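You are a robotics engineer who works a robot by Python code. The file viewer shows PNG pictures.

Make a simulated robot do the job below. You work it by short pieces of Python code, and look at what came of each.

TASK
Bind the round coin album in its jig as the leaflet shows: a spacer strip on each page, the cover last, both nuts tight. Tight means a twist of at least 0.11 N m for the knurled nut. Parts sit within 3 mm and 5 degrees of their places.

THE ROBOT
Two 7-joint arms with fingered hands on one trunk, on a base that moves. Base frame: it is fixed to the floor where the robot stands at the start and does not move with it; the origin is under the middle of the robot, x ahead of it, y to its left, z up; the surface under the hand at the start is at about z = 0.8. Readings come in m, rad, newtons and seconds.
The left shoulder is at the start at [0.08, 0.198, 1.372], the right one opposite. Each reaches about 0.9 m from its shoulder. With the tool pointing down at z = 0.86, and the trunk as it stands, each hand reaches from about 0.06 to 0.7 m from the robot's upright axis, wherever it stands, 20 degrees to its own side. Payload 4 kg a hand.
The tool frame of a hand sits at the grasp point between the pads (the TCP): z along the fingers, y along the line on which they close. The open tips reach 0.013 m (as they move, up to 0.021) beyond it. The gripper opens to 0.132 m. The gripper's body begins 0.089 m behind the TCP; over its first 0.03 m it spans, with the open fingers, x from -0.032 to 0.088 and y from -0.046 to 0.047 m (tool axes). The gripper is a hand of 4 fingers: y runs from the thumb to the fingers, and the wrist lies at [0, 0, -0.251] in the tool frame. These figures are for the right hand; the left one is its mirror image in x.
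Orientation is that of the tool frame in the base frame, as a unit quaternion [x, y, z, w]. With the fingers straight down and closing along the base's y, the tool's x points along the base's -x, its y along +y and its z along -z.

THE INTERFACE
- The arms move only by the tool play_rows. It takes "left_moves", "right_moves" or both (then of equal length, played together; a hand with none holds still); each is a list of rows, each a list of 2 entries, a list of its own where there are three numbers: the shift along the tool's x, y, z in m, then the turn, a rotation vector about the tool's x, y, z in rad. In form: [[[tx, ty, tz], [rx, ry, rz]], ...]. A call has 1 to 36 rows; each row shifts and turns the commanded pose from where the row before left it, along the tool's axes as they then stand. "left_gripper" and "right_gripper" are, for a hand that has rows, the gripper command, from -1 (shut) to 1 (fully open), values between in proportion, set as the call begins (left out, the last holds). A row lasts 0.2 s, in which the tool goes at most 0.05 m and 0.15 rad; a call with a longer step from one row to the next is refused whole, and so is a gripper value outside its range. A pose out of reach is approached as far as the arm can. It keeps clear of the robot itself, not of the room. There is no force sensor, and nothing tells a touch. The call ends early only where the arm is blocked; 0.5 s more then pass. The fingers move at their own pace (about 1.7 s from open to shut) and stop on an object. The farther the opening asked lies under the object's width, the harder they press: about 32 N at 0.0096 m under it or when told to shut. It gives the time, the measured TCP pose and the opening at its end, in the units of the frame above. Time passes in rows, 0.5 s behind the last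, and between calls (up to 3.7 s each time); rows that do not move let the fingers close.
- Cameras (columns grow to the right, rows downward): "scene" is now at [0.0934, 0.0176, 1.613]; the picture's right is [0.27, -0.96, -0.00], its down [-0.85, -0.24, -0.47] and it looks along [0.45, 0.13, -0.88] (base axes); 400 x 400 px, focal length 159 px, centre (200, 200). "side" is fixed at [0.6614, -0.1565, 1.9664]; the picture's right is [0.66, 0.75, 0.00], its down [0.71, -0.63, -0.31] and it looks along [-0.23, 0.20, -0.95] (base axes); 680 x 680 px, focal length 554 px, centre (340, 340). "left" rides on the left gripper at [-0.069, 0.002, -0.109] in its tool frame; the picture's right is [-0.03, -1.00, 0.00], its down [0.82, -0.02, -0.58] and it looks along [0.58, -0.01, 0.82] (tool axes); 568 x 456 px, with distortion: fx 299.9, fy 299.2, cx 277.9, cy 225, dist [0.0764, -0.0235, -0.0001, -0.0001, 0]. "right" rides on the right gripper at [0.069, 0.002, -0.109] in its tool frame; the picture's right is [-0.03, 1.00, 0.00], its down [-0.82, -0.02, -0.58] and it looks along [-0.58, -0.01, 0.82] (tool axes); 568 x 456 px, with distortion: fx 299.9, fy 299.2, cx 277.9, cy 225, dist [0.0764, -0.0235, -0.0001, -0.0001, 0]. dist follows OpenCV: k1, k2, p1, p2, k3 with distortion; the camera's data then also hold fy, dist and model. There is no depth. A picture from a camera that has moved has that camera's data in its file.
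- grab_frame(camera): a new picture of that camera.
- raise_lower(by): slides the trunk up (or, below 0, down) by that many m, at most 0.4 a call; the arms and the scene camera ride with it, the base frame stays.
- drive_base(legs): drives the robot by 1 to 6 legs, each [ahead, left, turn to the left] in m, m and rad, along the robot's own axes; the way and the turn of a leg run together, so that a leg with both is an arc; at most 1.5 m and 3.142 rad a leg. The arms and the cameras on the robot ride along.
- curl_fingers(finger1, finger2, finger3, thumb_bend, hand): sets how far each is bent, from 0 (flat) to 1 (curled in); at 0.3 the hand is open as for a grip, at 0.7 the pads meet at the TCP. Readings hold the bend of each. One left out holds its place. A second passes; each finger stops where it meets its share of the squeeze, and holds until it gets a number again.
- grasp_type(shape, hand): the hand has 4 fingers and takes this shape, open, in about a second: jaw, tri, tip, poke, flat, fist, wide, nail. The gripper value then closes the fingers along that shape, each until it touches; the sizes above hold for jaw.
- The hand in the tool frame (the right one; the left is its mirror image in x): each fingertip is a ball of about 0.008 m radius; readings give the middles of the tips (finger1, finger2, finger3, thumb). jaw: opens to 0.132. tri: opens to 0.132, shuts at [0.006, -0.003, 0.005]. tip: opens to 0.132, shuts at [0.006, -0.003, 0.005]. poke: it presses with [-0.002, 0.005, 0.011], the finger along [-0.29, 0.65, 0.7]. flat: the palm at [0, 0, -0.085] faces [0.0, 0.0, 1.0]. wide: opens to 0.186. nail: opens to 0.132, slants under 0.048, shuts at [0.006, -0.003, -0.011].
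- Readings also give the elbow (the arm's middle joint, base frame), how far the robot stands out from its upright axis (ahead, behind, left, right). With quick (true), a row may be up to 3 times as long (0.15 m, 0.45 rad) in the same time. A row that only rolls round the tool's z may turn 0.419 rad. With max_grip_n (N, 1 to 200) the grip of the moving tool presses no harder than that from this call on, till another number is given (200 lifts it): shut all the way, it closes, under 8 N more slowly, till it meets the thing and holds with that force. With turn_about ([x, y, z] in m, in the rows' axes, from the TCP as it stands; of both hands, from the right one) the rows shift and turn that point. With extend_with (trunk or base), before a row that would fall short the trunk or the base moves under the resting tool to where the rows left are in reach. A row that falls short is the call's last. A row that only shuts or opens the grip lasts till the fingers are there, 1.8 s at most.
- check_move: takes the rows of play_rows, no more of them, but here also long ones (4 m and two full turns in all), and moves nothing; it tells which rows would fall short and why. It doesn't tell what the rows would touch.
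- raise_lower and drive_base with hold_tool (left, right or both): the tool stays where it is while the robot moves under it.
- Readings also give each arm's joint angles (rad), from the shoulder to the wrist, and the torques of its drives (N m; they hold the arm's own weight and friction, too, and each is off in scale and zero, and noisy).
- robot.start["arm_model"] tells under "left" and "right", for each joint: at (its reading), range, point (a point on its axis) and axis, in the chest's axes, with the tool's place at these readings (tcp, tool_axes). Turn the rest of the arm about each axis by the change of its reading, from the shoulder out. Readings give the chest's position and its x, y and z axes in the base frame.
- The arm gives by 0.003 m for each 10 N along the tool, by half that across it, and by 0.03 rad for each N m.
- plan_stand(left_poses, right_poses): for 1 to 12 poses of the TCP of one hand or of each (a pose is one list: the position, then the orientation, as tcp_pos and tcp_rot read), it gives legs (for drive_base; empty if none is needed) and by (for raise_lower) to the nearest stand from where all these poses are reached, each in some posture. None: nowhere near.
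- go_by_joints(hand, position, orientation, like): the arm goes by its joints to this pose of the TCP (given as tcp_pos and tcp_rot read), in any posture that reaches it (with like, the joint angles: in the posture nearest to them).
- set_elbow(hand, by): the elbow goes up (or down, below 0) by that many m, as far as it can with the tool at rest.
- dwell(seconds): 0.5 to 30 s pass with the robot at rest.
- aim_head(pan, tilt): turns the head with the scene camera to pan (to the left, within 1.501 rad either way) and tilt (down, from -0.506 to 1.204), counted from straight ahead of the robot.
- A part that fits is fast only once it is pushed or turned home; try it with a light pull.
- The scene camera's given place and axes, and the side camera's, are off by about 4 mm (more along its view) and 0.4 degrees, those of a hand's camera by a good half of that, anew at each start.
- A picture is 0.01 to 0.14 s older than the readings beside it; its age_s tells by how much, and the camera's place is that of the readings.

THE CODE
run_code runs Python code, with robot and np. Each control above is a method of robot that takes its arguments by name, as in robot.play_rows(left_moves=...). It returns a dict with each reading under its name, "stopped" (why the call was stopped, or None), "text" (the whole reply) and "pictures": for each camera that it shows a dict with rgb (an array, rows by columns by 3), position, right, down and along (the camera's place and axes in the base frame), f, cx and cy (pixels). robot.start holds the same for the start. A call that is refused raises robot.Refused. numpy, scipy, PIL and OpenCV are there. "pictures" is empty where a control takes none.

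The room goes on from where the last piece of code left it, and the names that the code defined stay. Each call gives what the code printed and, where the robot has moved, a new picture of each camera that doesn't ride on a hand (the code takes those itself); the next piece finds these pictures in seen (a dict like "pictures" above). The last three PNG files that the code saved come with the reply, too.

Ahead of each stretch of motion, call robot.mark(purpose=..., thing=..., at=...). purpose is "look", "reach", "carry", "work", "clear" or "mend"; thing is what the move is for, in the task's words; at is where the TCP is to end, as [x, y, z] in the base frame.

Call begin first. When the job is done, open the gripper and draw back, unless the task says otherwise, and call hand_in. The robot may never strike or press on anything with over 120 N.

Request:
begin()

```text
The code runs in /workdir/runs/start0.
time: 0.0
left_tcp_pos: [0.2975, 0.1109, 1.0223]
left_tcp_rot: [0.0, 1.0, -0.001, 0.001]
left_grip_width: 0.1323
left_shape: jaw
left_bend: [0.3, 0.3, 0.3, 0.3]
left_fingertips: [[-0.0174, 0.0739, 0.0046], [0.0176, 0.0737, 0.005], [0.0174, -0.074, 0.0051], [-0.018, -0.0731, 0.0049]]
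left_joint angles: [-0.379, -1.161, 1.573, 1.639, 1.885, 2.819, -2.449]
left_joint torques: [0.43, 1.33, 9.94, 5.43, 0.02, -0.02, -0.02]
left_elbow: [0.0294, 0.2173, 1.1635]
right_tcp_pos: [0.3544, -0.1561, 1.0226]
right_tcp_rot: [-0.001, 1.0, 0.001, 0.0]
right_grip_width: 0.1319
right_shape: jaw
right_bend: [0.3, 0.3, 0.3, 0.3]
right_fingertips: [[0.0181, 0.0741, 0.0052], [-0.0173, 0.0743, 0.0055], [-0.0184, -0.074, 0.005], [0.0178, -0.0749, 0.0044]]
right_joint angles: [-0.148, -0.981, 1.627, 1.403, 1.892, 2.812, 0.469]
right_joint torques: [1.14, 2.67, 10.7, 6.61, 0.06, -0.12, -0.03]
right_elbow: [0.068, -0.1974, 1.1663]
trunk travel left (down, up): [-0.782, 0.058]
robot x, y, heading: [0.0032, 0.0017, 0.001]
stands out: [0.415, 0.275, 0.325, 0.278]
chest position: [0.0002, -0.0004, 1.3718]
chest axes: [[1.0, 0.0, -0.0006], [0.0, 1.0, 0.0], [0.0006, 0.0, 1.0]]
head pan, tilt: [0.274, 1.084]
at 0 s; pictures: scene, side
```

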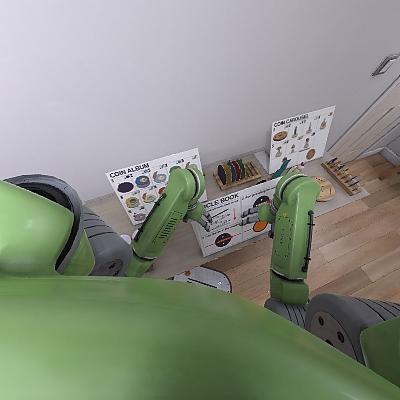

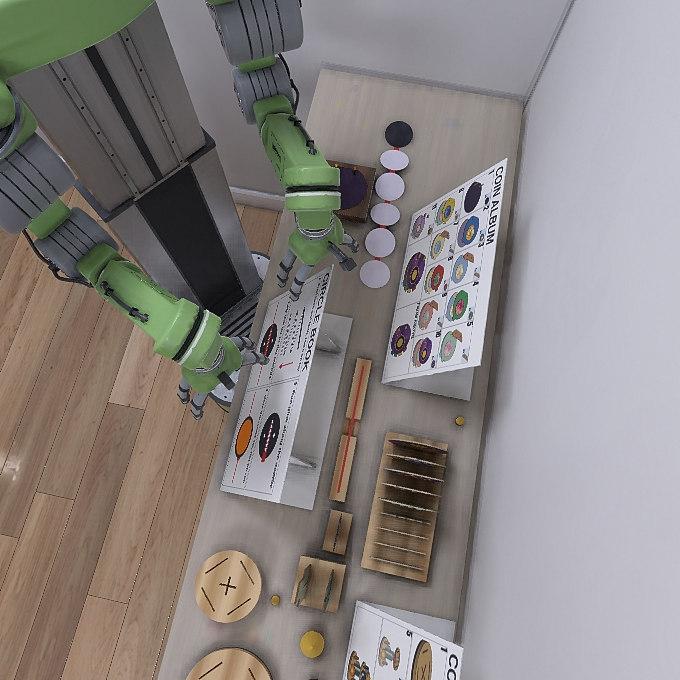

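```python
from PIL import Image
import cv2
print(robot.start.keys())
for k,v in robot.start['pictures'].items():
    print(k,{a:b for a,b in v.items() if a!='rgb'})
print(robot.start['arm_model'])
def save(img,name,crop=None,scale=1,rot=0):
    im=Image.fromarray(img)
    if crop: im=im.crop(crop)
    if scale!=1: im=im.resize((int(im.width*scale),int(im.height*scale)),Image.LANCZOS)
    if rot: im=im.rotate(rot,expand=True,resample=Image.BICUBIC)
    im.save(name)
S=robot.start['pictures']
save(S['side']['rgb'],'a.png',(370,140,530,410),5,90)
save(S['side']['rgb'],'b.png',(280,80,480,320),5)
save(S['scene']['rgb'],'c.png',(80,80,380,310),4)
```

```text
dict_keys(['stopped', 'text', 'time', 'left_tcp_pos', 'left_tcp_rot', 'left_grip_width', 'left_shape', 'left_bend', 'left_fingertips', 'left_joint angles', 'left_joint torques', 'left_elbow', 'right_tcp_pos', 'right_tcp_rot', 'right_grip_width', 'right_shape', 'right_bend', 'right_fingertips', 'right_joint angles', 'right_joint torques', 'right_elbow', 'trunk travel left (down, up)', 'robot x, y, heading', 'stands out', 'chest position', 'chest axes', 'head pan, tilt', 'pictures', 'arm_model'])
scene {'position': array([0.0934, 0.0176, 1.613 ]), 'right': array([ 2.704e-01, -9.627e-01, -2.000e-04]), 'down': array([-0.8509, -0.2389, -0.4678]), 'along': array([ 0.4503,  0.1266, -0.8838]), 'f': 159.1, 'cx': 200.0, 'cy': 200.0, 'age_s': 0.038}
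right {'position': array([ 0.2871, -0.1532,  1.1319]), 'right': array([2.550e-02, 9.997e-01, 6.000e-04]), 'down': array([ 0.8162, -0.0212,  0.5774]), 'along': array([ 0.5772, -0.0141, -0.8165]), 'f': 299.9, 'cx': 277.9, 'cy': 225.0, 'fy': 299.2, 'dist': array([ 0.0764, -0.0235, -0.0001, -0.0001,  0.    ]), 'model': 'radial', 'age_s': 0.027}
left {'position': array([0.3654, 0.1125, 1.133 ]), 'right': array([ 2.580e-02, -9.997e-01,  2.000e-04]), 'down': array([-0.8155, -0.0209,  0.5784]), 'along': array([-0.5782, -0.015 , -0.8157]), 'f': 299.9, 'cx': 277.9, 'cy': 225.0, 'fy': 299.2, 'dist': array([ 0.0764, -0.0235, -0.0001, -0.0001,  0.    ]), 'model': 'radial', 'age_s': 0.034}
side {'position': array([ 0.6614, -0.1565,  1.9664]), 'right': array([0.6644, 0.7474, 0.    ]), 'down': array([ 0.7109, -0.632 , -0.3086]), 'along': array([-0.2306,  0.205 , -0.9512]), 'f': 554.2, 'cx': 340.0, 'cy': 340.0, 'age_s': 0.1}
{'left': {'at': [-0.37874, -1.15995, 1.57167, 1.63852, 1.8853, 2.81923, -2.44835], 'range': [[-1.8675, 1.8675], [-1.15192, 2.16421], [-0.45379, 1.65806], [0.03491, 2.56563], [-2.86234, 2.86234], [-2.86234, 2.86234], [-3.00197, 3.00197]], 'point': [[0.0791, 0.1975, 0.1002], [0.0792, 0.1975, 0.0002], [-0.0638, 0.2545, -0.067], [0.0294, 0.2174, -0.2064], [0.1253, 0.1792, -0.1933], [0.2963, 0.1112, -0.0974], [0.2964, 0.1112, -0.1674]], 'axis': [[-0.0006, 0.0, 1.0], [-0.3697, -0.9292, -0.0002], [-0.3697, -0.9292, -0.0002], [-0.3697, -0.9292, -0.0002], [-0.8241, 0.328, -0.4618], [-0.6666, 0.5534, 0.4995], [-0.0009, 0.0003, 1.0]], 'slides': [False, False, False, False, False, False, False], 'tcp': [0.2965, 0.1111, -0.3488], 'tool_axes': [[-1.0, -0.0001, -0.0009], [-0.0001, 1.0, -0.0003], [0.0009, -0.0003, -1.0]]}, 'right': {'at': [-0.1487, -0.98088, 1.62612, 1.40307, 1.89124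, 2.8126, 0.46932], 'range': [[-1.8675, 1.8675], [-1.15192, 2.16421], [-0.45379, 1.65806], [0.03491, 2.56563], [-2.86234, 2.86234], [-2.86234, 2.86234], [-3.00197, 3.00197]], 'point': [[0.0791, -0.1975, 0.1002], [0.0792, -0.1975, 0.0002], [-0.0587, -0.2182, -0.0933], [0.0697, -0.199, -0.2058], [0.1718, -0.1837, -0.1928], [0.354, -0.1564, -0.0974], [0.354, -0.1564, -0.1674]], 'axis': [[0.0006, 0.0, -1.0], [0.1482, -0.989, 0.0001], [0.1482, -0.989, 0.0001], [0.1482, -0.989, 0.0001], [0.8781, 0.1316, 0.4601], [0.7727, 0.3916, -0.4996], [0.0007, 0.0, -1.0]], 'slides': [False, False, False, False, False, False, False], 'tcp': [0.3542, -0.1564, -0.3487], 'tool_axes': [[-1.0, 0.0001, -0.0007], [0.0001, 1.0, 0.0], [0.0007, 0.0, -1.0]]}}
at 0 s; pictures: a.png, b.png, c.png
```

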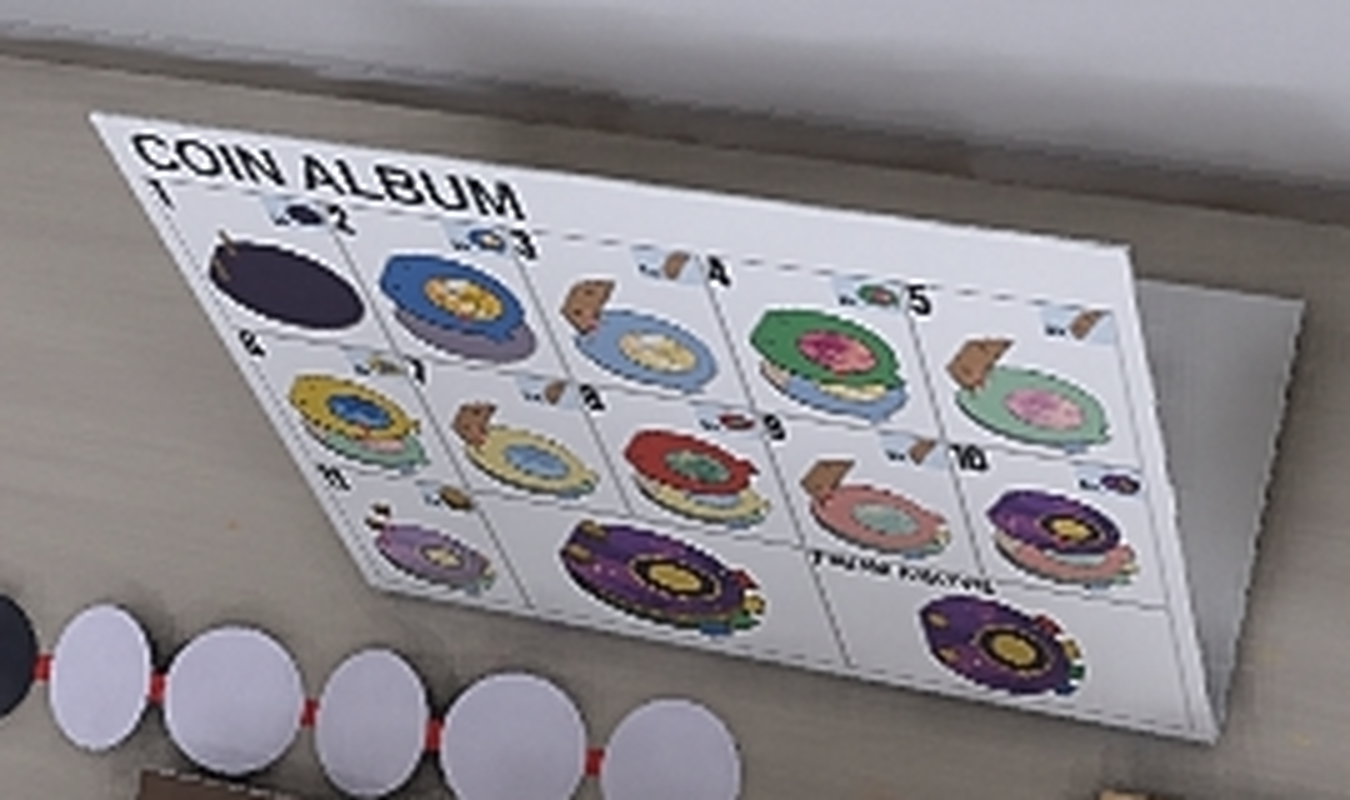

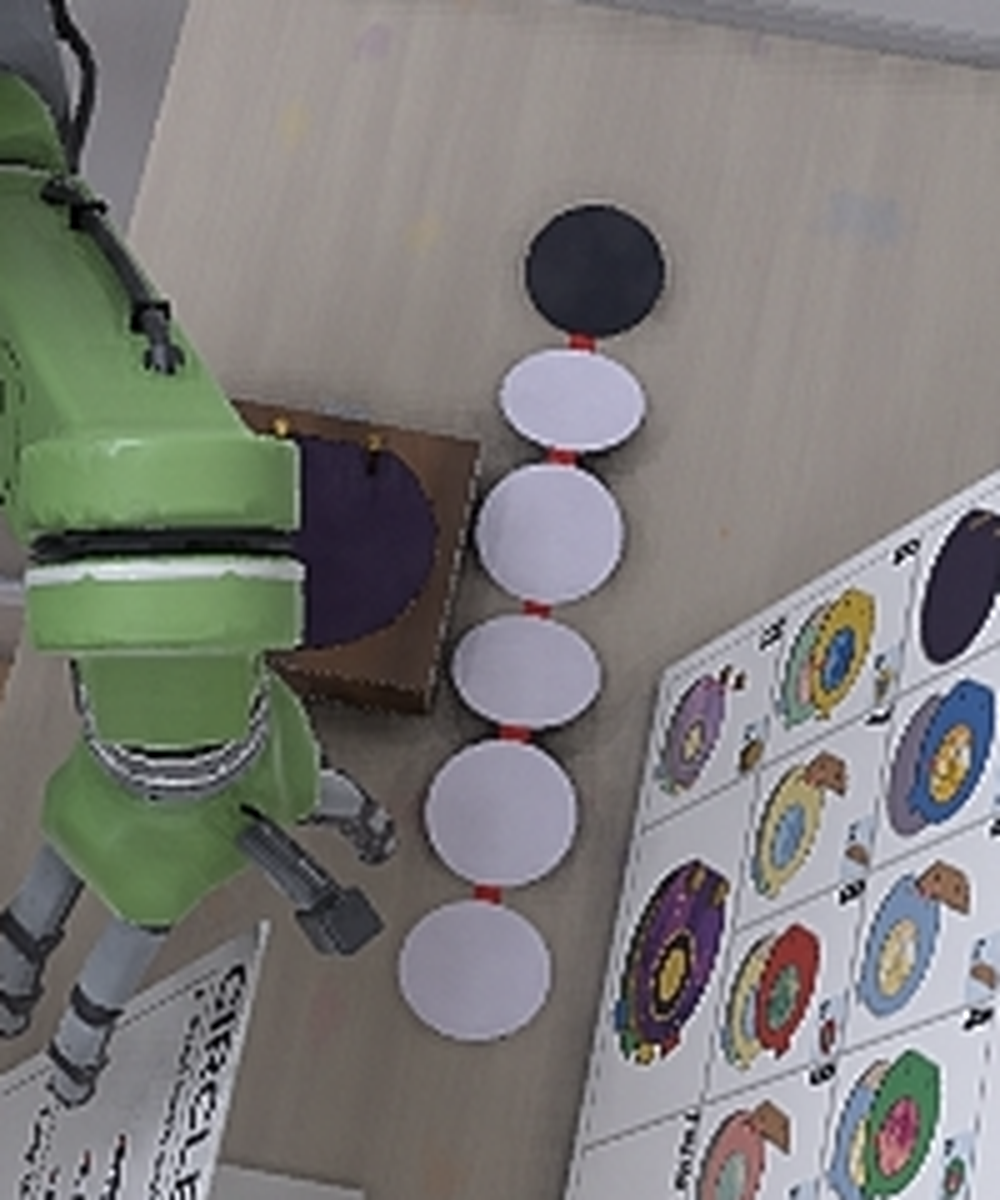

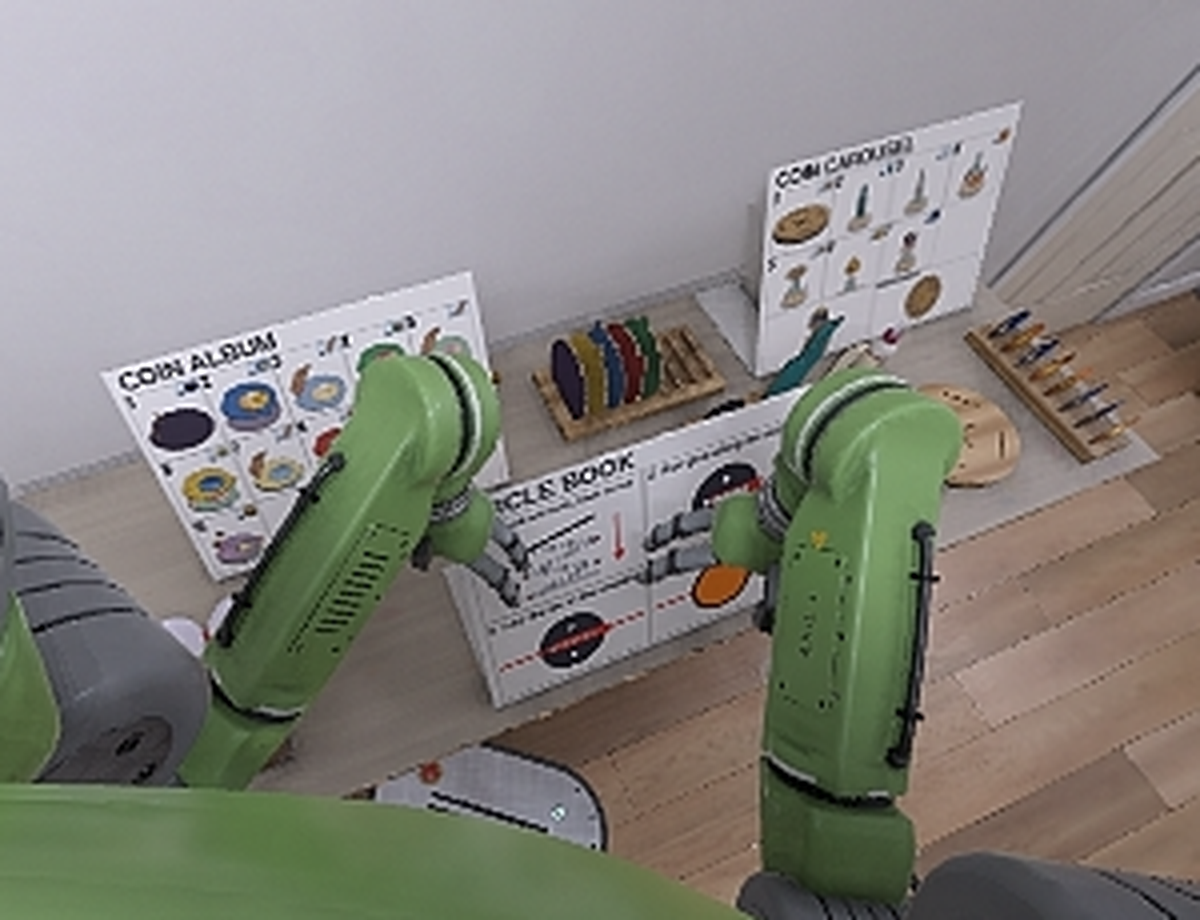

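```python
save(S['left']['rgb'],'a.png',None,2)
save(S['right']['rgb'],'b.png',None,2)
save(S['side']['rgb'],'c.png',(300,340,500,620),4)
```

```text
at 0 s; pictures: a.png, b.png, c.png
```

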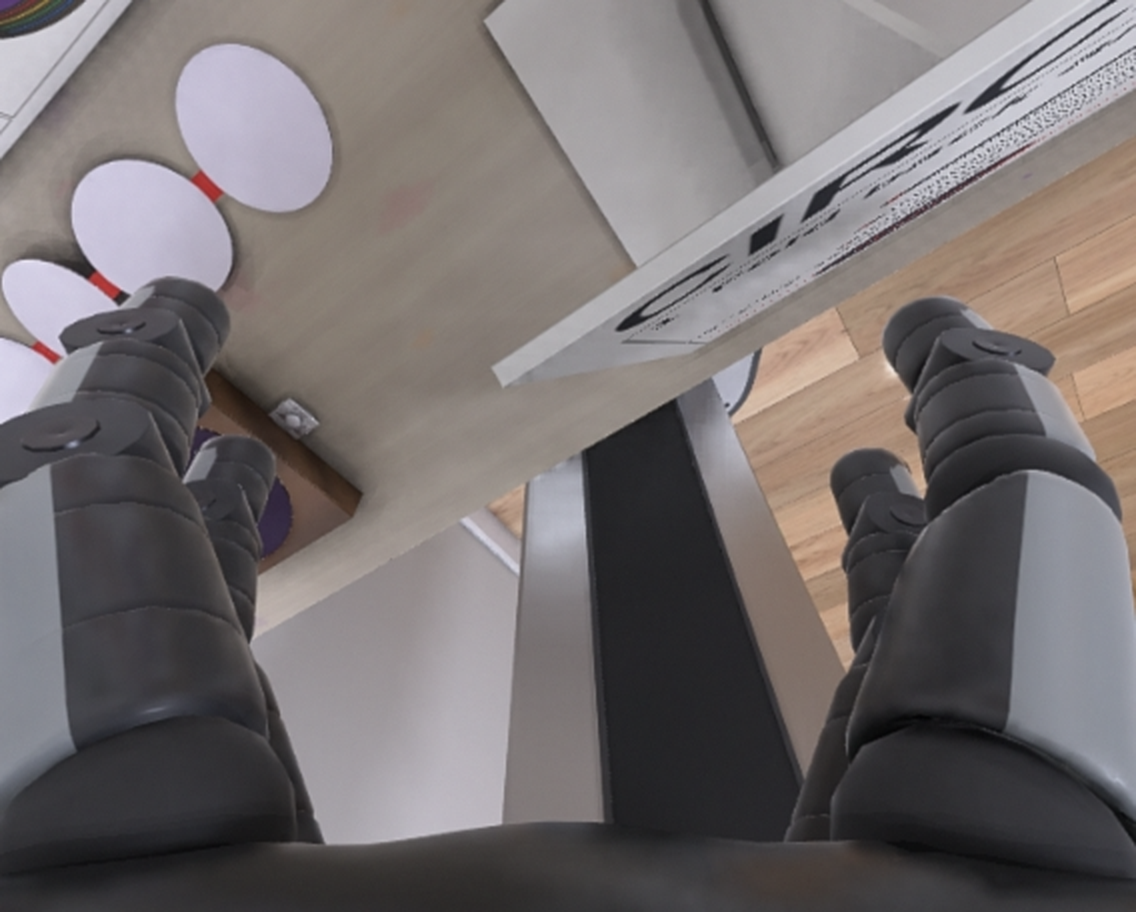

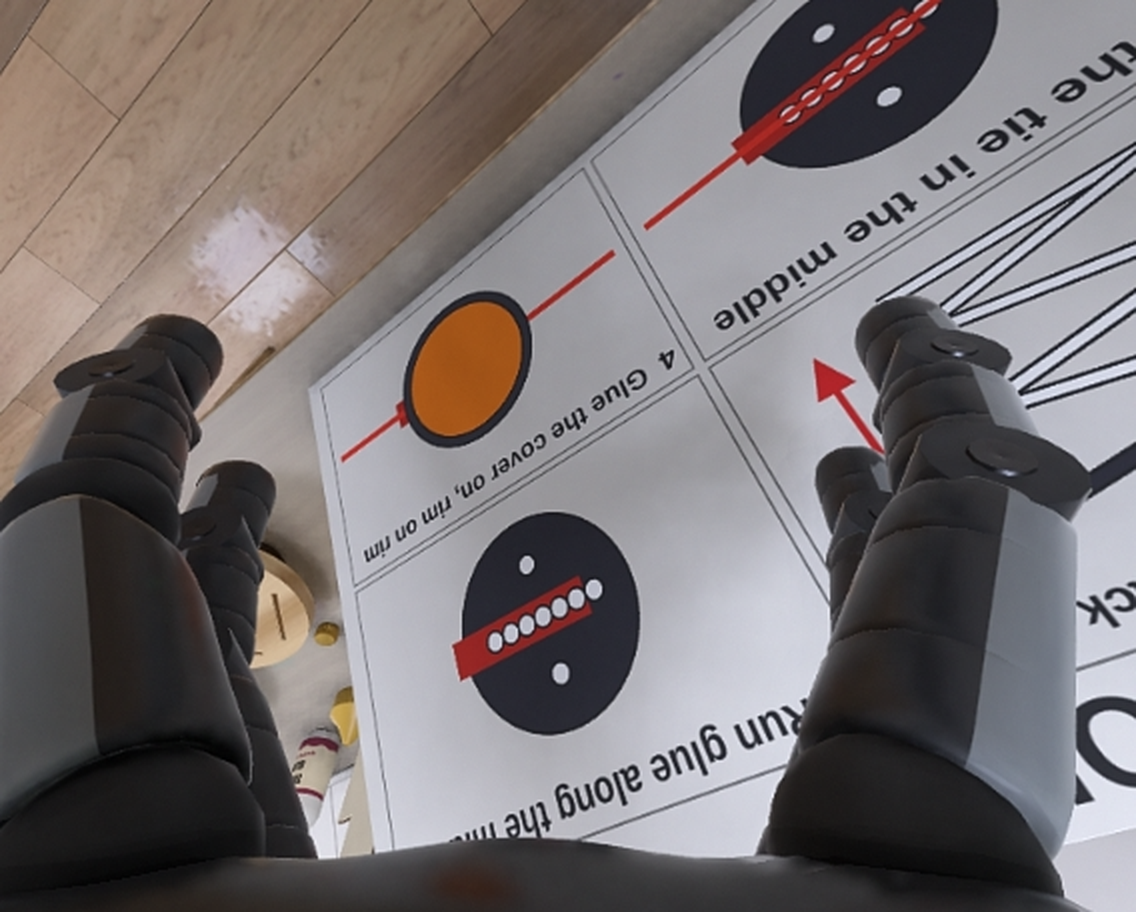

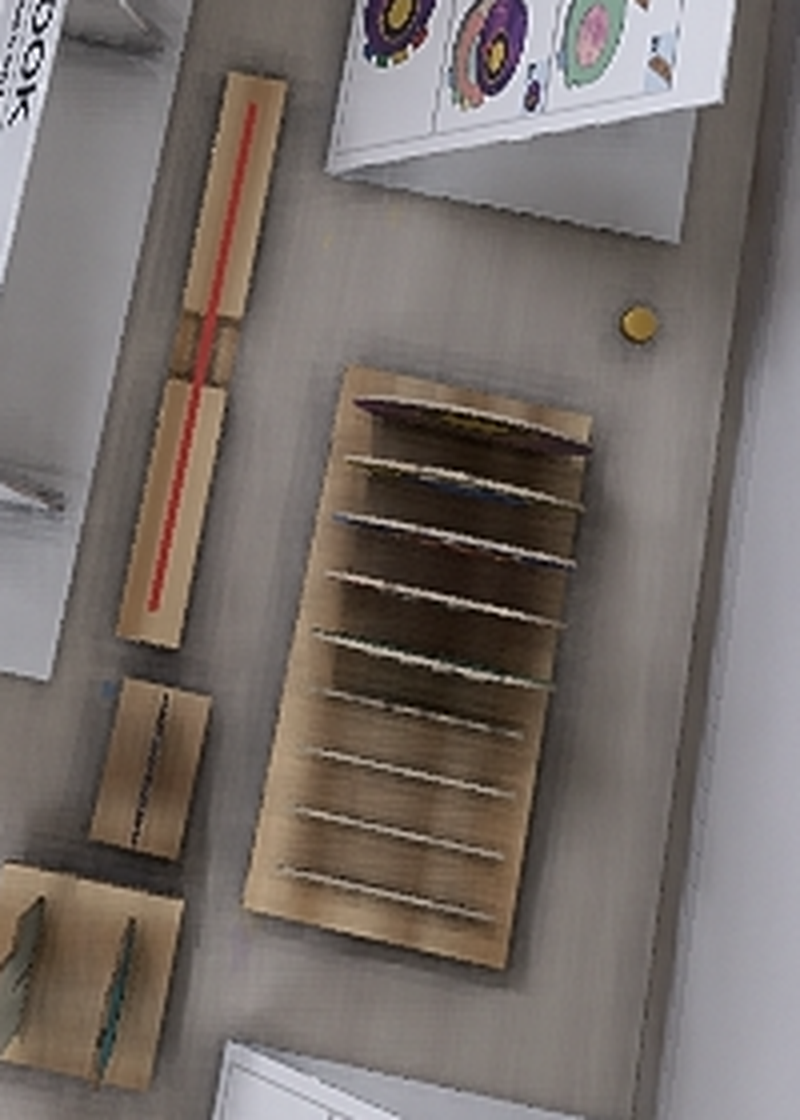

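```python
from PIL import ImageDraw
def ray(P,u,v):
    u=np.asarray(u,float);v=np.asarray(v,float)
    if 'dist' in P:
        K=np.array([[P['f'],0,P['cx']],[0,P['fy'],P['cy']],[0,0,1]])
        q=cv2.undistortPoints(np.stack([u,v],-1).reshape(-1,1,2),K,np.array(P['dist'])).reshape(u.shape+(2,))
        x,y=q[...,0],q[...,1]
    else:
        x=(u-P['cx'])/P['f'];y=(v-P['cy'])/P['f']
    d=x[...,None]*P['right']+y[...,None]*P['down']+P['along']
    return d/np.linalg.norm(d,axis=-1,keepdims=True)
def onz(P,u,v,z):
    d=ray(P,u,v);t=(z-P['position'][2])/d[...,2]
    return P['position']+t[...,None]*d
def proj(P,X):
    X=np.asarray(X,float)-P['position']
    z=X@P['along'];x=X@P['right']/z;y=X@P['down']/z
    if 'dist' in P:
        k1,k2,p1,p2,k3=P['dist'];r2=x*x+y*y
        s=1+k1*r2+k2*r2*r2+k3*r2**3
        s=np.where(r2>2.5,1e3,s)
        xd=x*s+2*p1*x*y+p2*(r2+2*x*x);yd=y*s+p1*(r2+2*y*y)+2*p2*x*y
        out=np.stack([P['f']*xd+P['cx'],P['fy']*yd+P['cy']],-1)
    else:
        out=np.stack([P['f']*x+P['cx'],P['f']*y+P['cy']],-1)
    return np.where((z>0)[...,None],out,-1e4)
def tri(obs):
    A=np.zeros((3,3));b=np.zeros(3)
    for P,u,v in obs:
        d=ray(P,u,v);M=np.eye(3)-np.outer(d,d);A+=M;b+=M@P['position']
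    X=np.linalg.solve(A,b)
    return X,[np.round(proj(P,X)-[u,v],2) for P,u,v in obs]
def plane_view(P,o,ex,ey,xr,yr,res,grid=None,name=None):
    # picture: right = ex, up = ey
    xs=np.arange(xr[0],xr[1],res);ys=np.arange(yr[1],yr[0],-res)
    X=np.asarray(o,float)+xs[None,:,None]*np.asarray(ex,float)+ys[:,None,None]*np.asarray(ey,float)
    uv=proj(P,X).astype(np.float32)
    img=cv2.remap(P['rgb'],uv[...,0],uv[...,1],cv2.INTER_CUBIC)
    im=Image.fromarray(img)
    if grid:
        d=ImageDraw.Draw(im,'RGBA')
        for g in np.arange(np.ceil(xr[0]/grid)*grid,xr[1],grid):
            c=(g-xr[0])/res;d.line([c,0,c,im.height],fill=(0,255,255,70));d.text((c+2,2),'%.3g'%round(g,4),fill=(255,255,0,255))
        for g in np.arange(np.ceil(yr[0]/grid)*grid,yr[1],grid):
            r=(yr[1]-g)/res;d.line([0,r,im.width,r],fill=(0,255,255,70));d.text((2,r+2),'%.3g'%round(g,4),fill=(255,255,0,255))
    if name: im.save(name)
    return im
plane_view(S['side'],[0,0,0.8],[1,0,0],[0,1,0],(-0.2,1.3),(-0.7,0.9),0.0013,0.1,'a.png')
plane_view(S['scene'],[0,0,0.8],[1,0,0],[0,1,0],(-0.2,1.3),(-0.7,0.9),0.0013,0.1,'b.png')
for nm,uv in dict(fl=(323,65),f2=(160,678),bl=(524,102),b2=(465,600)).items(): print(nm,onz(S['side'],*uv,0.8))
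```

```text
fl [-0.22097739  0.56794802  0.8       ]
f2 [ 0.64827361 -0.58972326  0.8       ]
bl [0.21216775 0.87580721 0.8       ]
b2 [ 0.93041237 -0.07447057  0.8       ]
at 0 s; pictures: a.png, b.png
```

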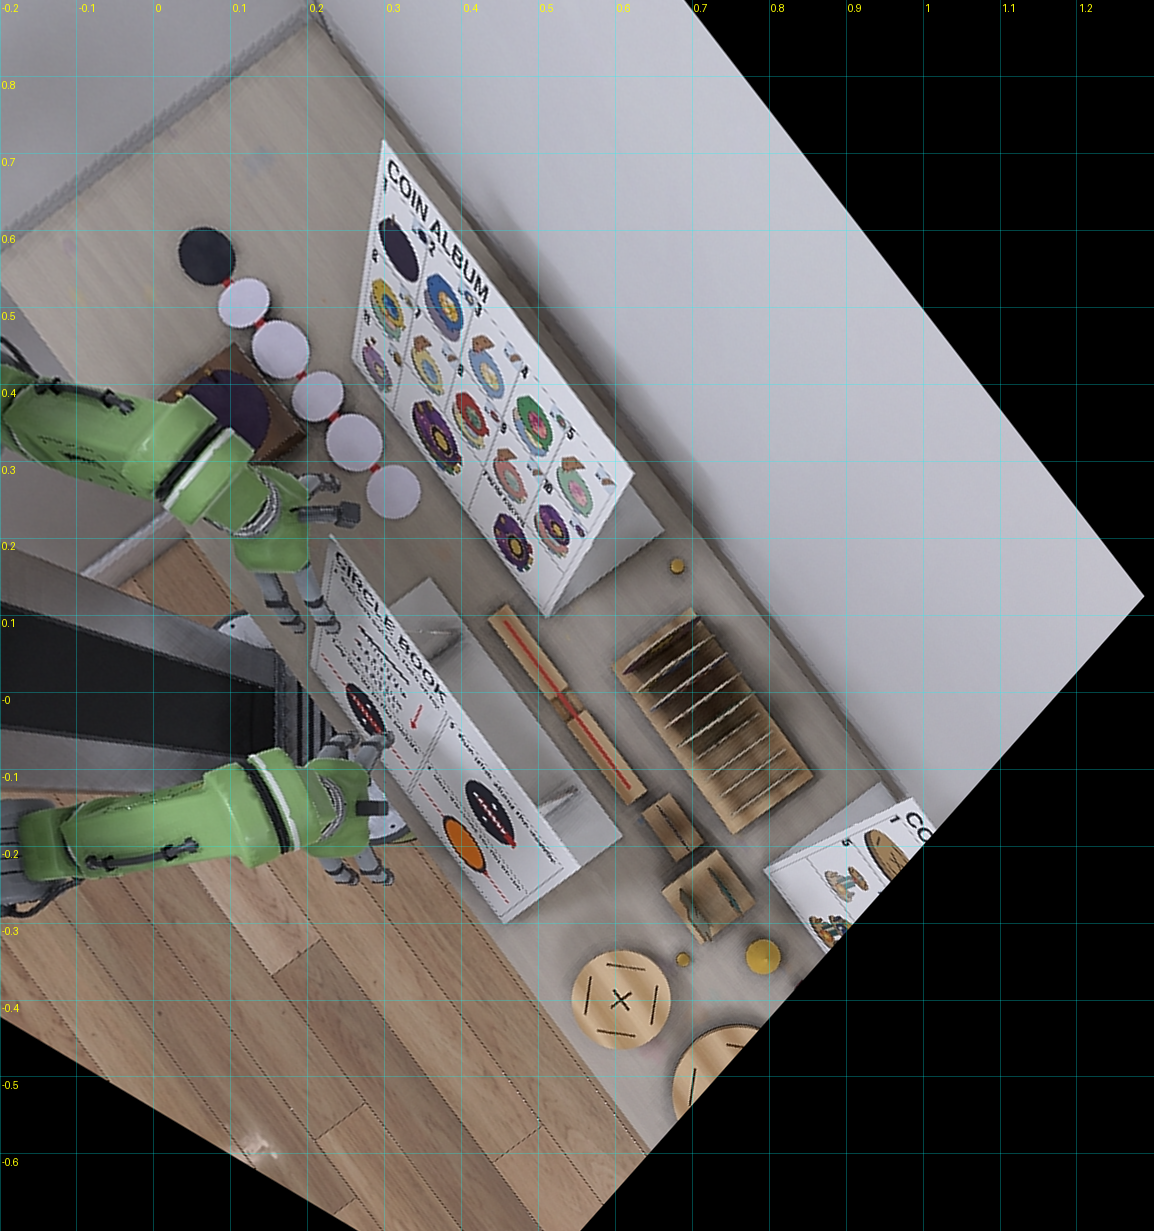

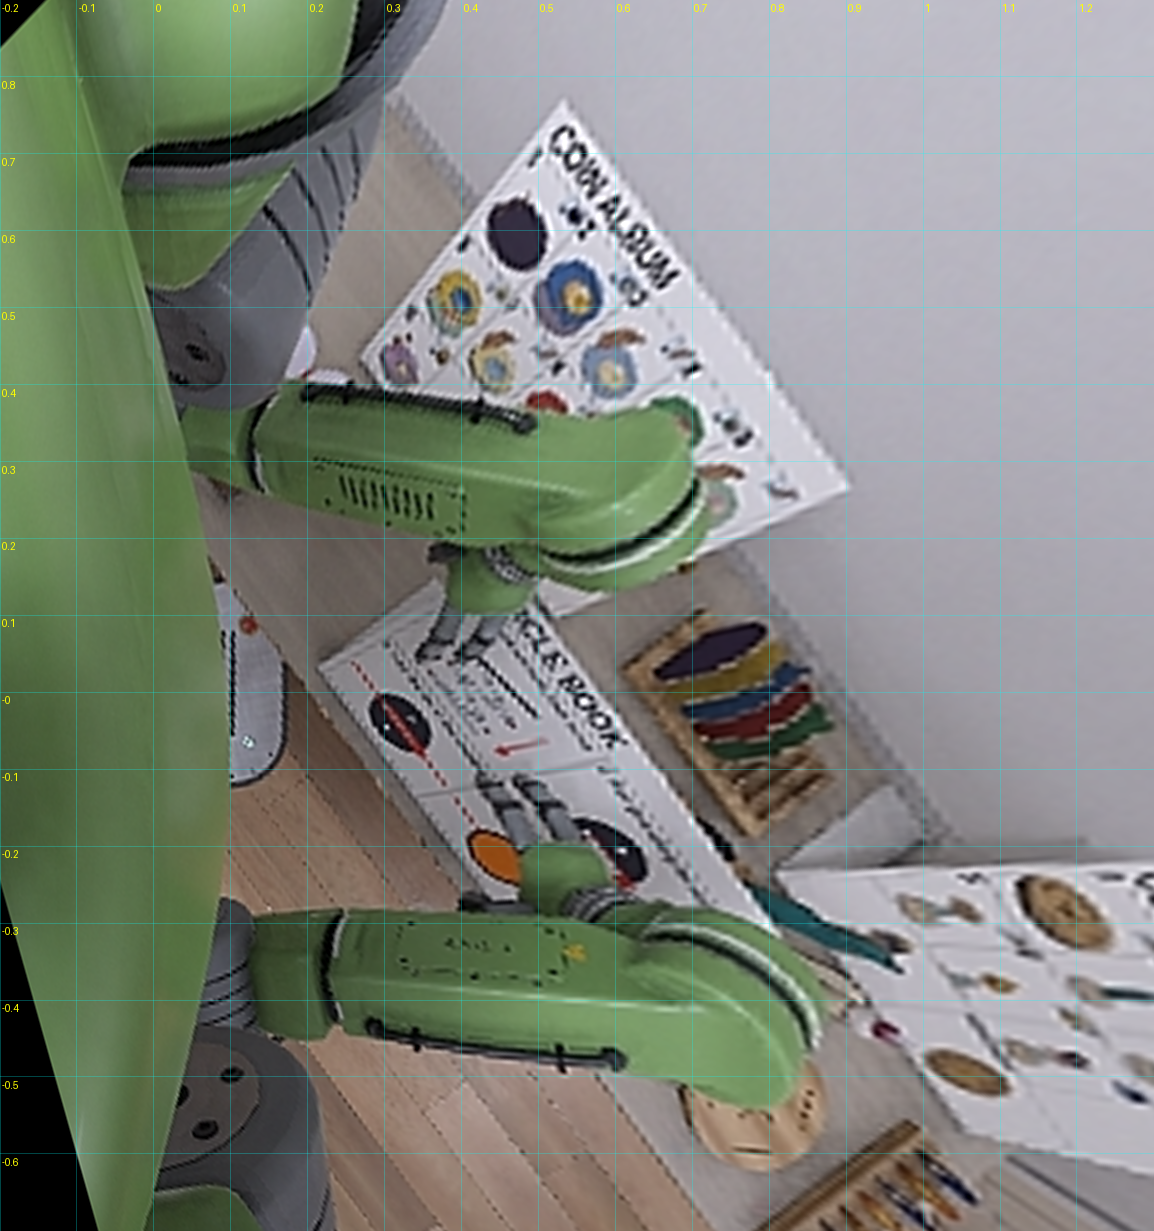

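```python
TH=np.arctan2(0.6,0.8)
EA=np.array([np.cos(TH),np.sin(TH),0]);EB=np.array([-np.sin(TH),np.cos(TH),0]);EZ=np.array([0,0,1.])
def T(X): X=np.asarray(X);return np.stack([X@EA,X@EB,X[...,2]],-1)
def W(a,b,z): return a*EA+b*EB+z*EZ
np.set_printoptions(precision=4,suppress=True,linewidth=160)
def avg(cam,n=6):
    fr=[robot.grab_frame(camera=cam)['pictures'][cam] for i in range(n)]
    P=dict(fr[-1]);P['rgb']=np.clip(np.mean([f['rgb'].astype(float) for f in fr],0)+.5,0,255).astype(np.uint8)
    return P
side0=avg('side');scene0=avg('scene')
plane_view(side0,[0,0,0.8],-EB,EA,(-0.65,1.0),(0.0,0.75),0.001,0.1,'a.png')
def sc(u,v): return (scene0,80+u/4-.5+.125,80+v/4-.5+.125)
for nm,o in dict(albTL=[(side0,507,158),sc(103,372)],albTR=[(side0,481,365),sc(468,271)],albBL=[(side0,413,213),sc(215,580)],
   cirTR=[(side0,281,502)],cirBL=[(side0,268,303),sc(495,708)],carBL=[(side0,357,601),sc(760,376)],rackFL=[(side0,386.5,431),sc(568,440)]).items():
    if len(o)>1:
        X,e=tri(o);print(nm,T(X),e)
L0=S['left'];R0=S['right']
X,e=tri([(side0,333,264),(L0,246,184)]);print('cirTL',T(X),e)
print(T(onz(L0,147,208,0.805)))
save(L0['rgb'],'b.png',(80,160,220,300),7)
```

```text
albTL [0.6152 0.1788 1.0759] [array([ 0.12, -0.15]), array([0.09, 0.04])]
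albTR [ 0.6183 -0.2323  1.0697] [array([ 0.43, -0.32]), array([0.18, 0.1 ])]
albBL [0.4664 0.1828 0.8213] [array([-0.1 ,  0.14]), array([-0.07, -0.02])]
cirBL [ 0.1868 -0.1004  0.8117] [array([ 0.83, -0.38]), array([0.38, 0.24])]
carBL [ 0.4941 -0.6594  0.8211] [array([-0.92,  0.47]), array([-0.28, -0.13])]
rackFL [ 0.4935 -0.3336  0.8247] [array([-0.48,  0.31]), array([-0.17, -0.09])]
cirTL [ 0.3375 -0.1033  1.0726] [array([0.08, 1.02]), array([-4.28,  6.42])]
[0.2883 0.1258 0.805 ]
at 0 s; pictures: a.png, b.png
```

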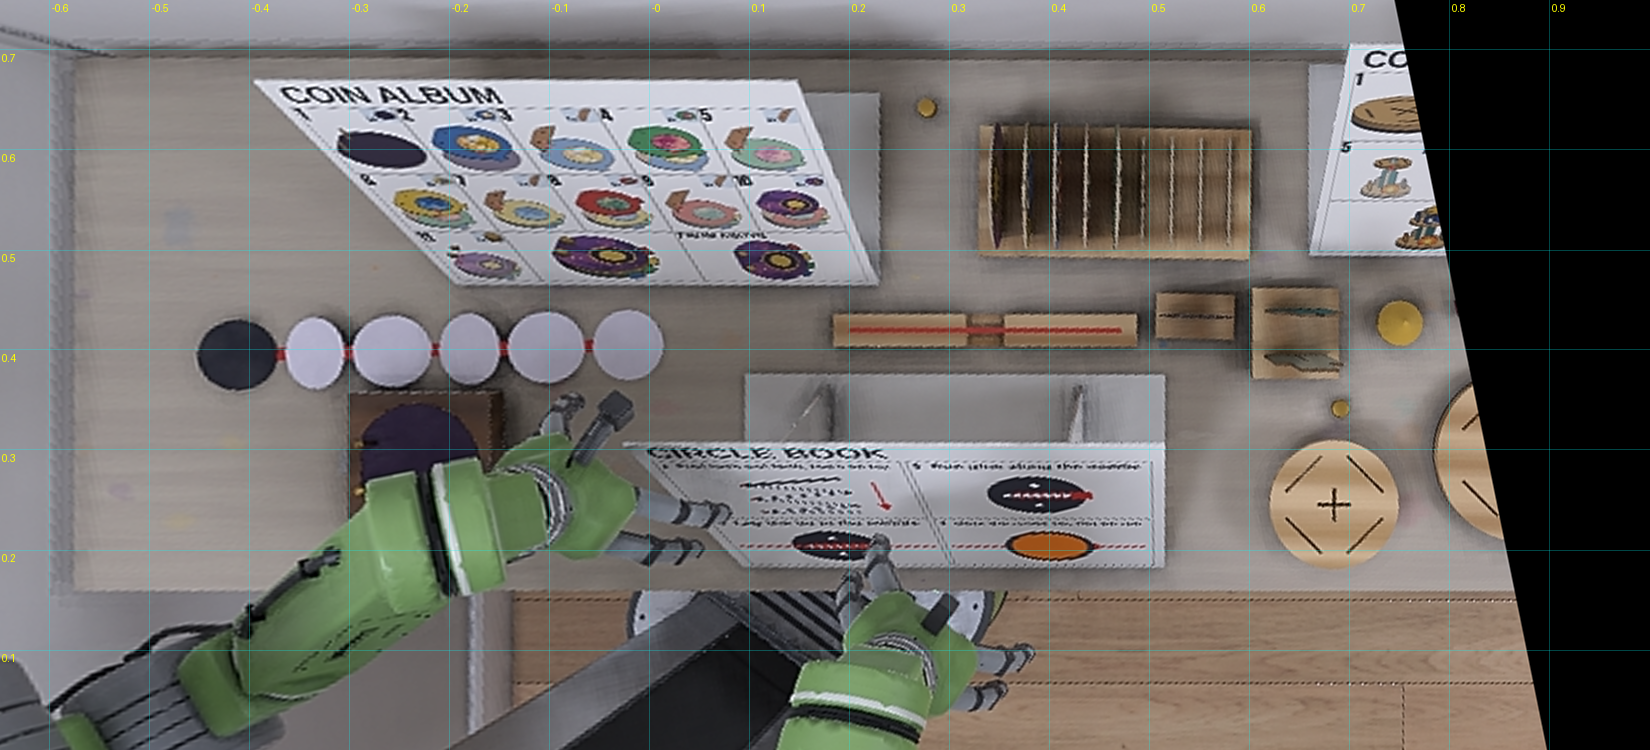

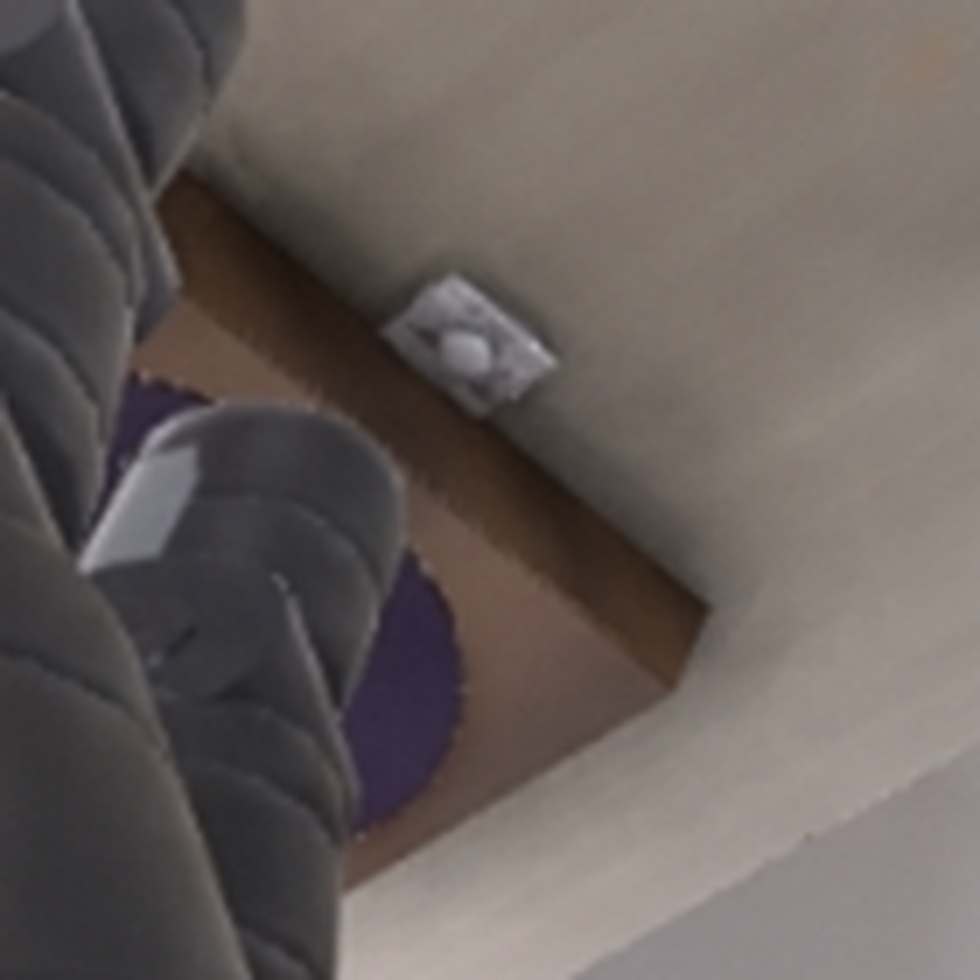

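```python
o=W(0.4664,0.1828,0.815);up=W(0.6152,0.1788,1.0759)-W(0.4664,0.1828,0.8213);up/=np.linalg.norm(up)
plane_view(side0,o,-EB,up,(-0.01,0.43),(-0.01,0.32),0.0003,None,'a.png')
plane_view(scene0,o,-EB,up,(-0.01,0.43),(-0.01,0.32),0.0004,None,'b.png')
save(scene0['rgb'],'c.png',(205,145,280,205),14)
```

```text
at 0 s; pictures: a.png, b.png, c.png
```

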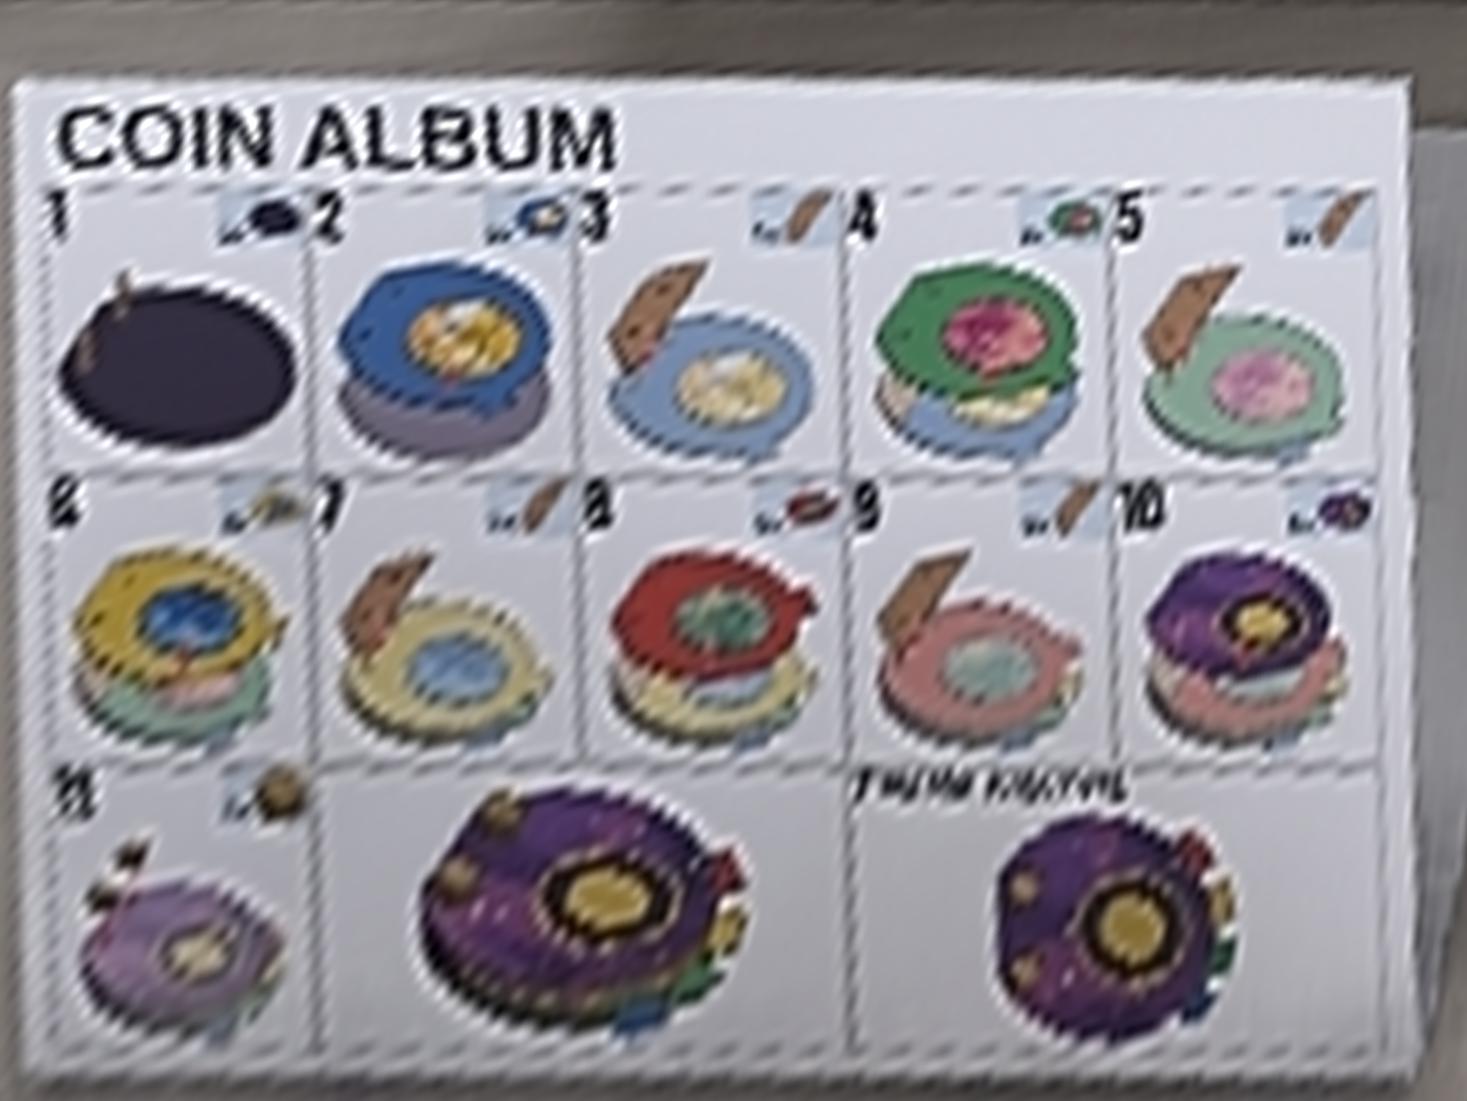

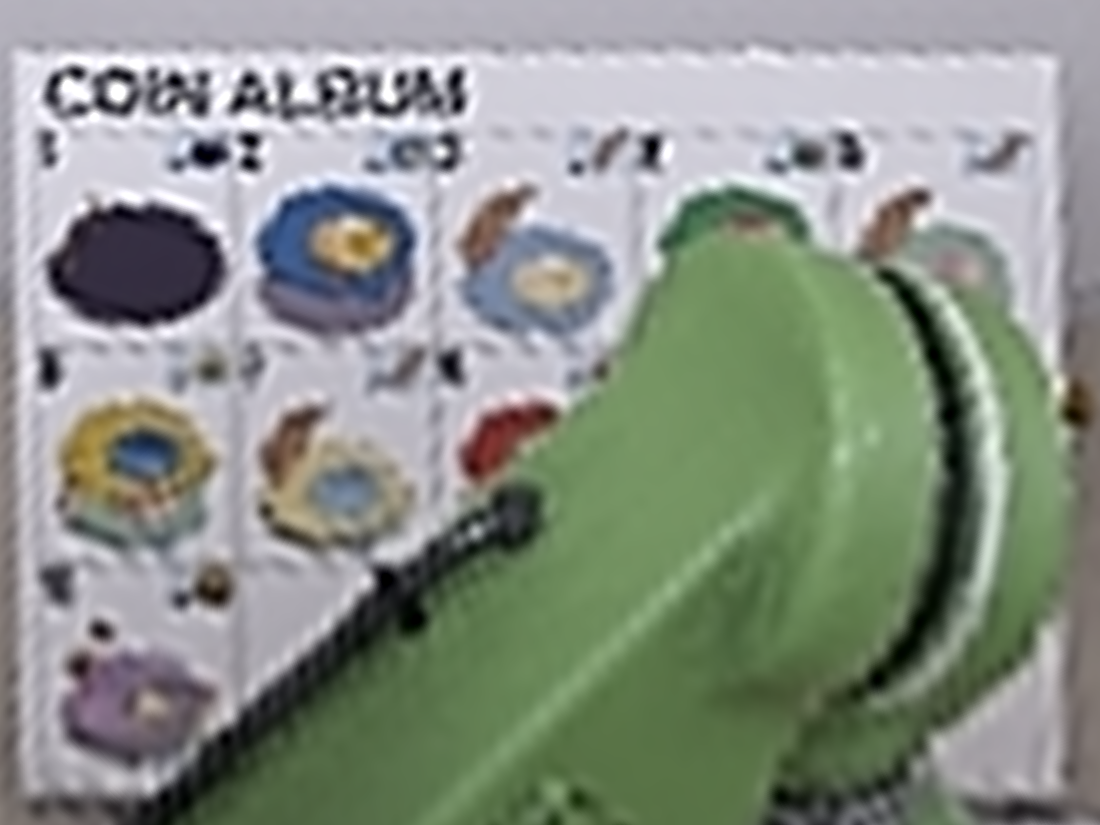

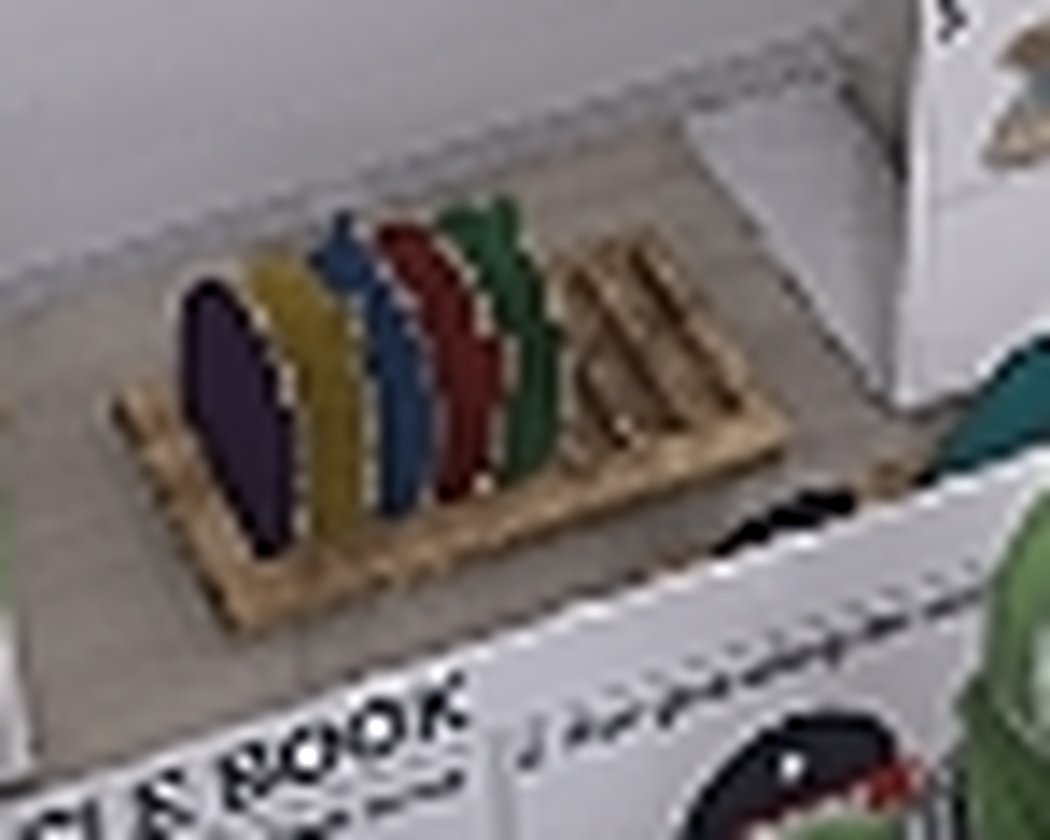

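```python
save(side0['rgb'],'a.png',(0,0,340,430),3)
from scipy.spatial.transform import Rotation as Rot, Slerp
AM=robot.start['arm_model']
def fk(hand,q,chest=None):
    m=AM[hand];Rm=np.eye(3);t=np.zeros(3);pts=[];axs=[]
    for i in range(7):
        p=np.array(m['point'][i]);ax=np.array(m['axis'][i]);ax/=np.linalg.norm(ax)
        pts.append(Rm@p+t);axs.append(Rm@ax)
        Ri=Rot.from_rotvec(ax*(q[i]-m['at'][i])).as_matrix()
        t=t+Rm@(p-Ri@p);Rm=Rm@Ri
    tcp=Rm@np.array(m['tcp'])+t;Rt=Rm@np.array(m['tool_axes']).T
    pts=np.array(pts);axs=np.array(axs)
    if chest is not None:
        cp,cR=chest
        return cR@tcp+cp,cR@Rt,pts@cR.T+cp,axs@cR.T
    return tcp,Rt,pts,axs
ch0=(np.array(robot.start['chest position']),np.array(robot.start['chest axes']).T)
for h in ['left','right']:
    p,R_,pts,axs=fk(h,robot.start[h+'_joint angles'],ch0);print(p,T(pts))
print(robot.start['text'][-600:])
print([m for m in dir(robot) if not m.startswith('_')])
```

```text
[0.2966 0.1107 1.0232] [[ 0.1817  0.1101  1.472 ]
 [ 0.1818  0.11    1.372 ]
 [ 0.1015  0.2415  1.305 ]
 [ 0.1538  0.1559  1.1656]
 [ 0.2076  0.0678  1.1787]
 [ 0.3035 -0.0892  1.2746]
 [ 0.3036 -0.0892  1.2046]]
[ 0.3544 -0.1569  1.0232] [[-0.0553 -0.2059  1.472 ]
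 [-0.0552 -0.206   1.372 ]
 [-0.178  -0.1397  1.2786]
 [-0.0638 -0.2014  1.1661]
 [ 0.0271 -0.2505  1.1791]
 [ 0.1891 -0.3381  1.2745]
 [ 0.1892 -0.3381  1.2045]]
d: [0.3, 0.3, 0.3, 0.3]
right_fingertips: [[0.0181, 0.0741, 0.0052], [-0.0173, 0.0743, 0.0055], [-0.0184, -0.074, 0.005], [0.0178, -0.0749, 0.0044]]
right_joint angles: [-0.148, -0.981, 1.627, 1.403, 1.892, 2.812, 0.469]
right_joint torques: [1.14, 2.67, 10.7, 6.61, 0.06, -0.12, -0.03]
right_elbow: [0.068, -0.1974, 1.1663]
trunk travel left (down, up): [-0.782, 0.058]
robot x, y, heading: [0.0032, 0.0017, 0.001]
stands out: [0.415, 0.275, 0.325, 0.278]
chest position: [0.0002, -0.0004, 1.3718]
chest axes: [[1.0, 0.0, -0.0006], [0.0, 1.0, 0.0], [0.0006, 0.0, 1.0]]
head pan, tilt: [0.274, 1.084]
['Refused', 'start']
at 0 s; pictures: a.png
```

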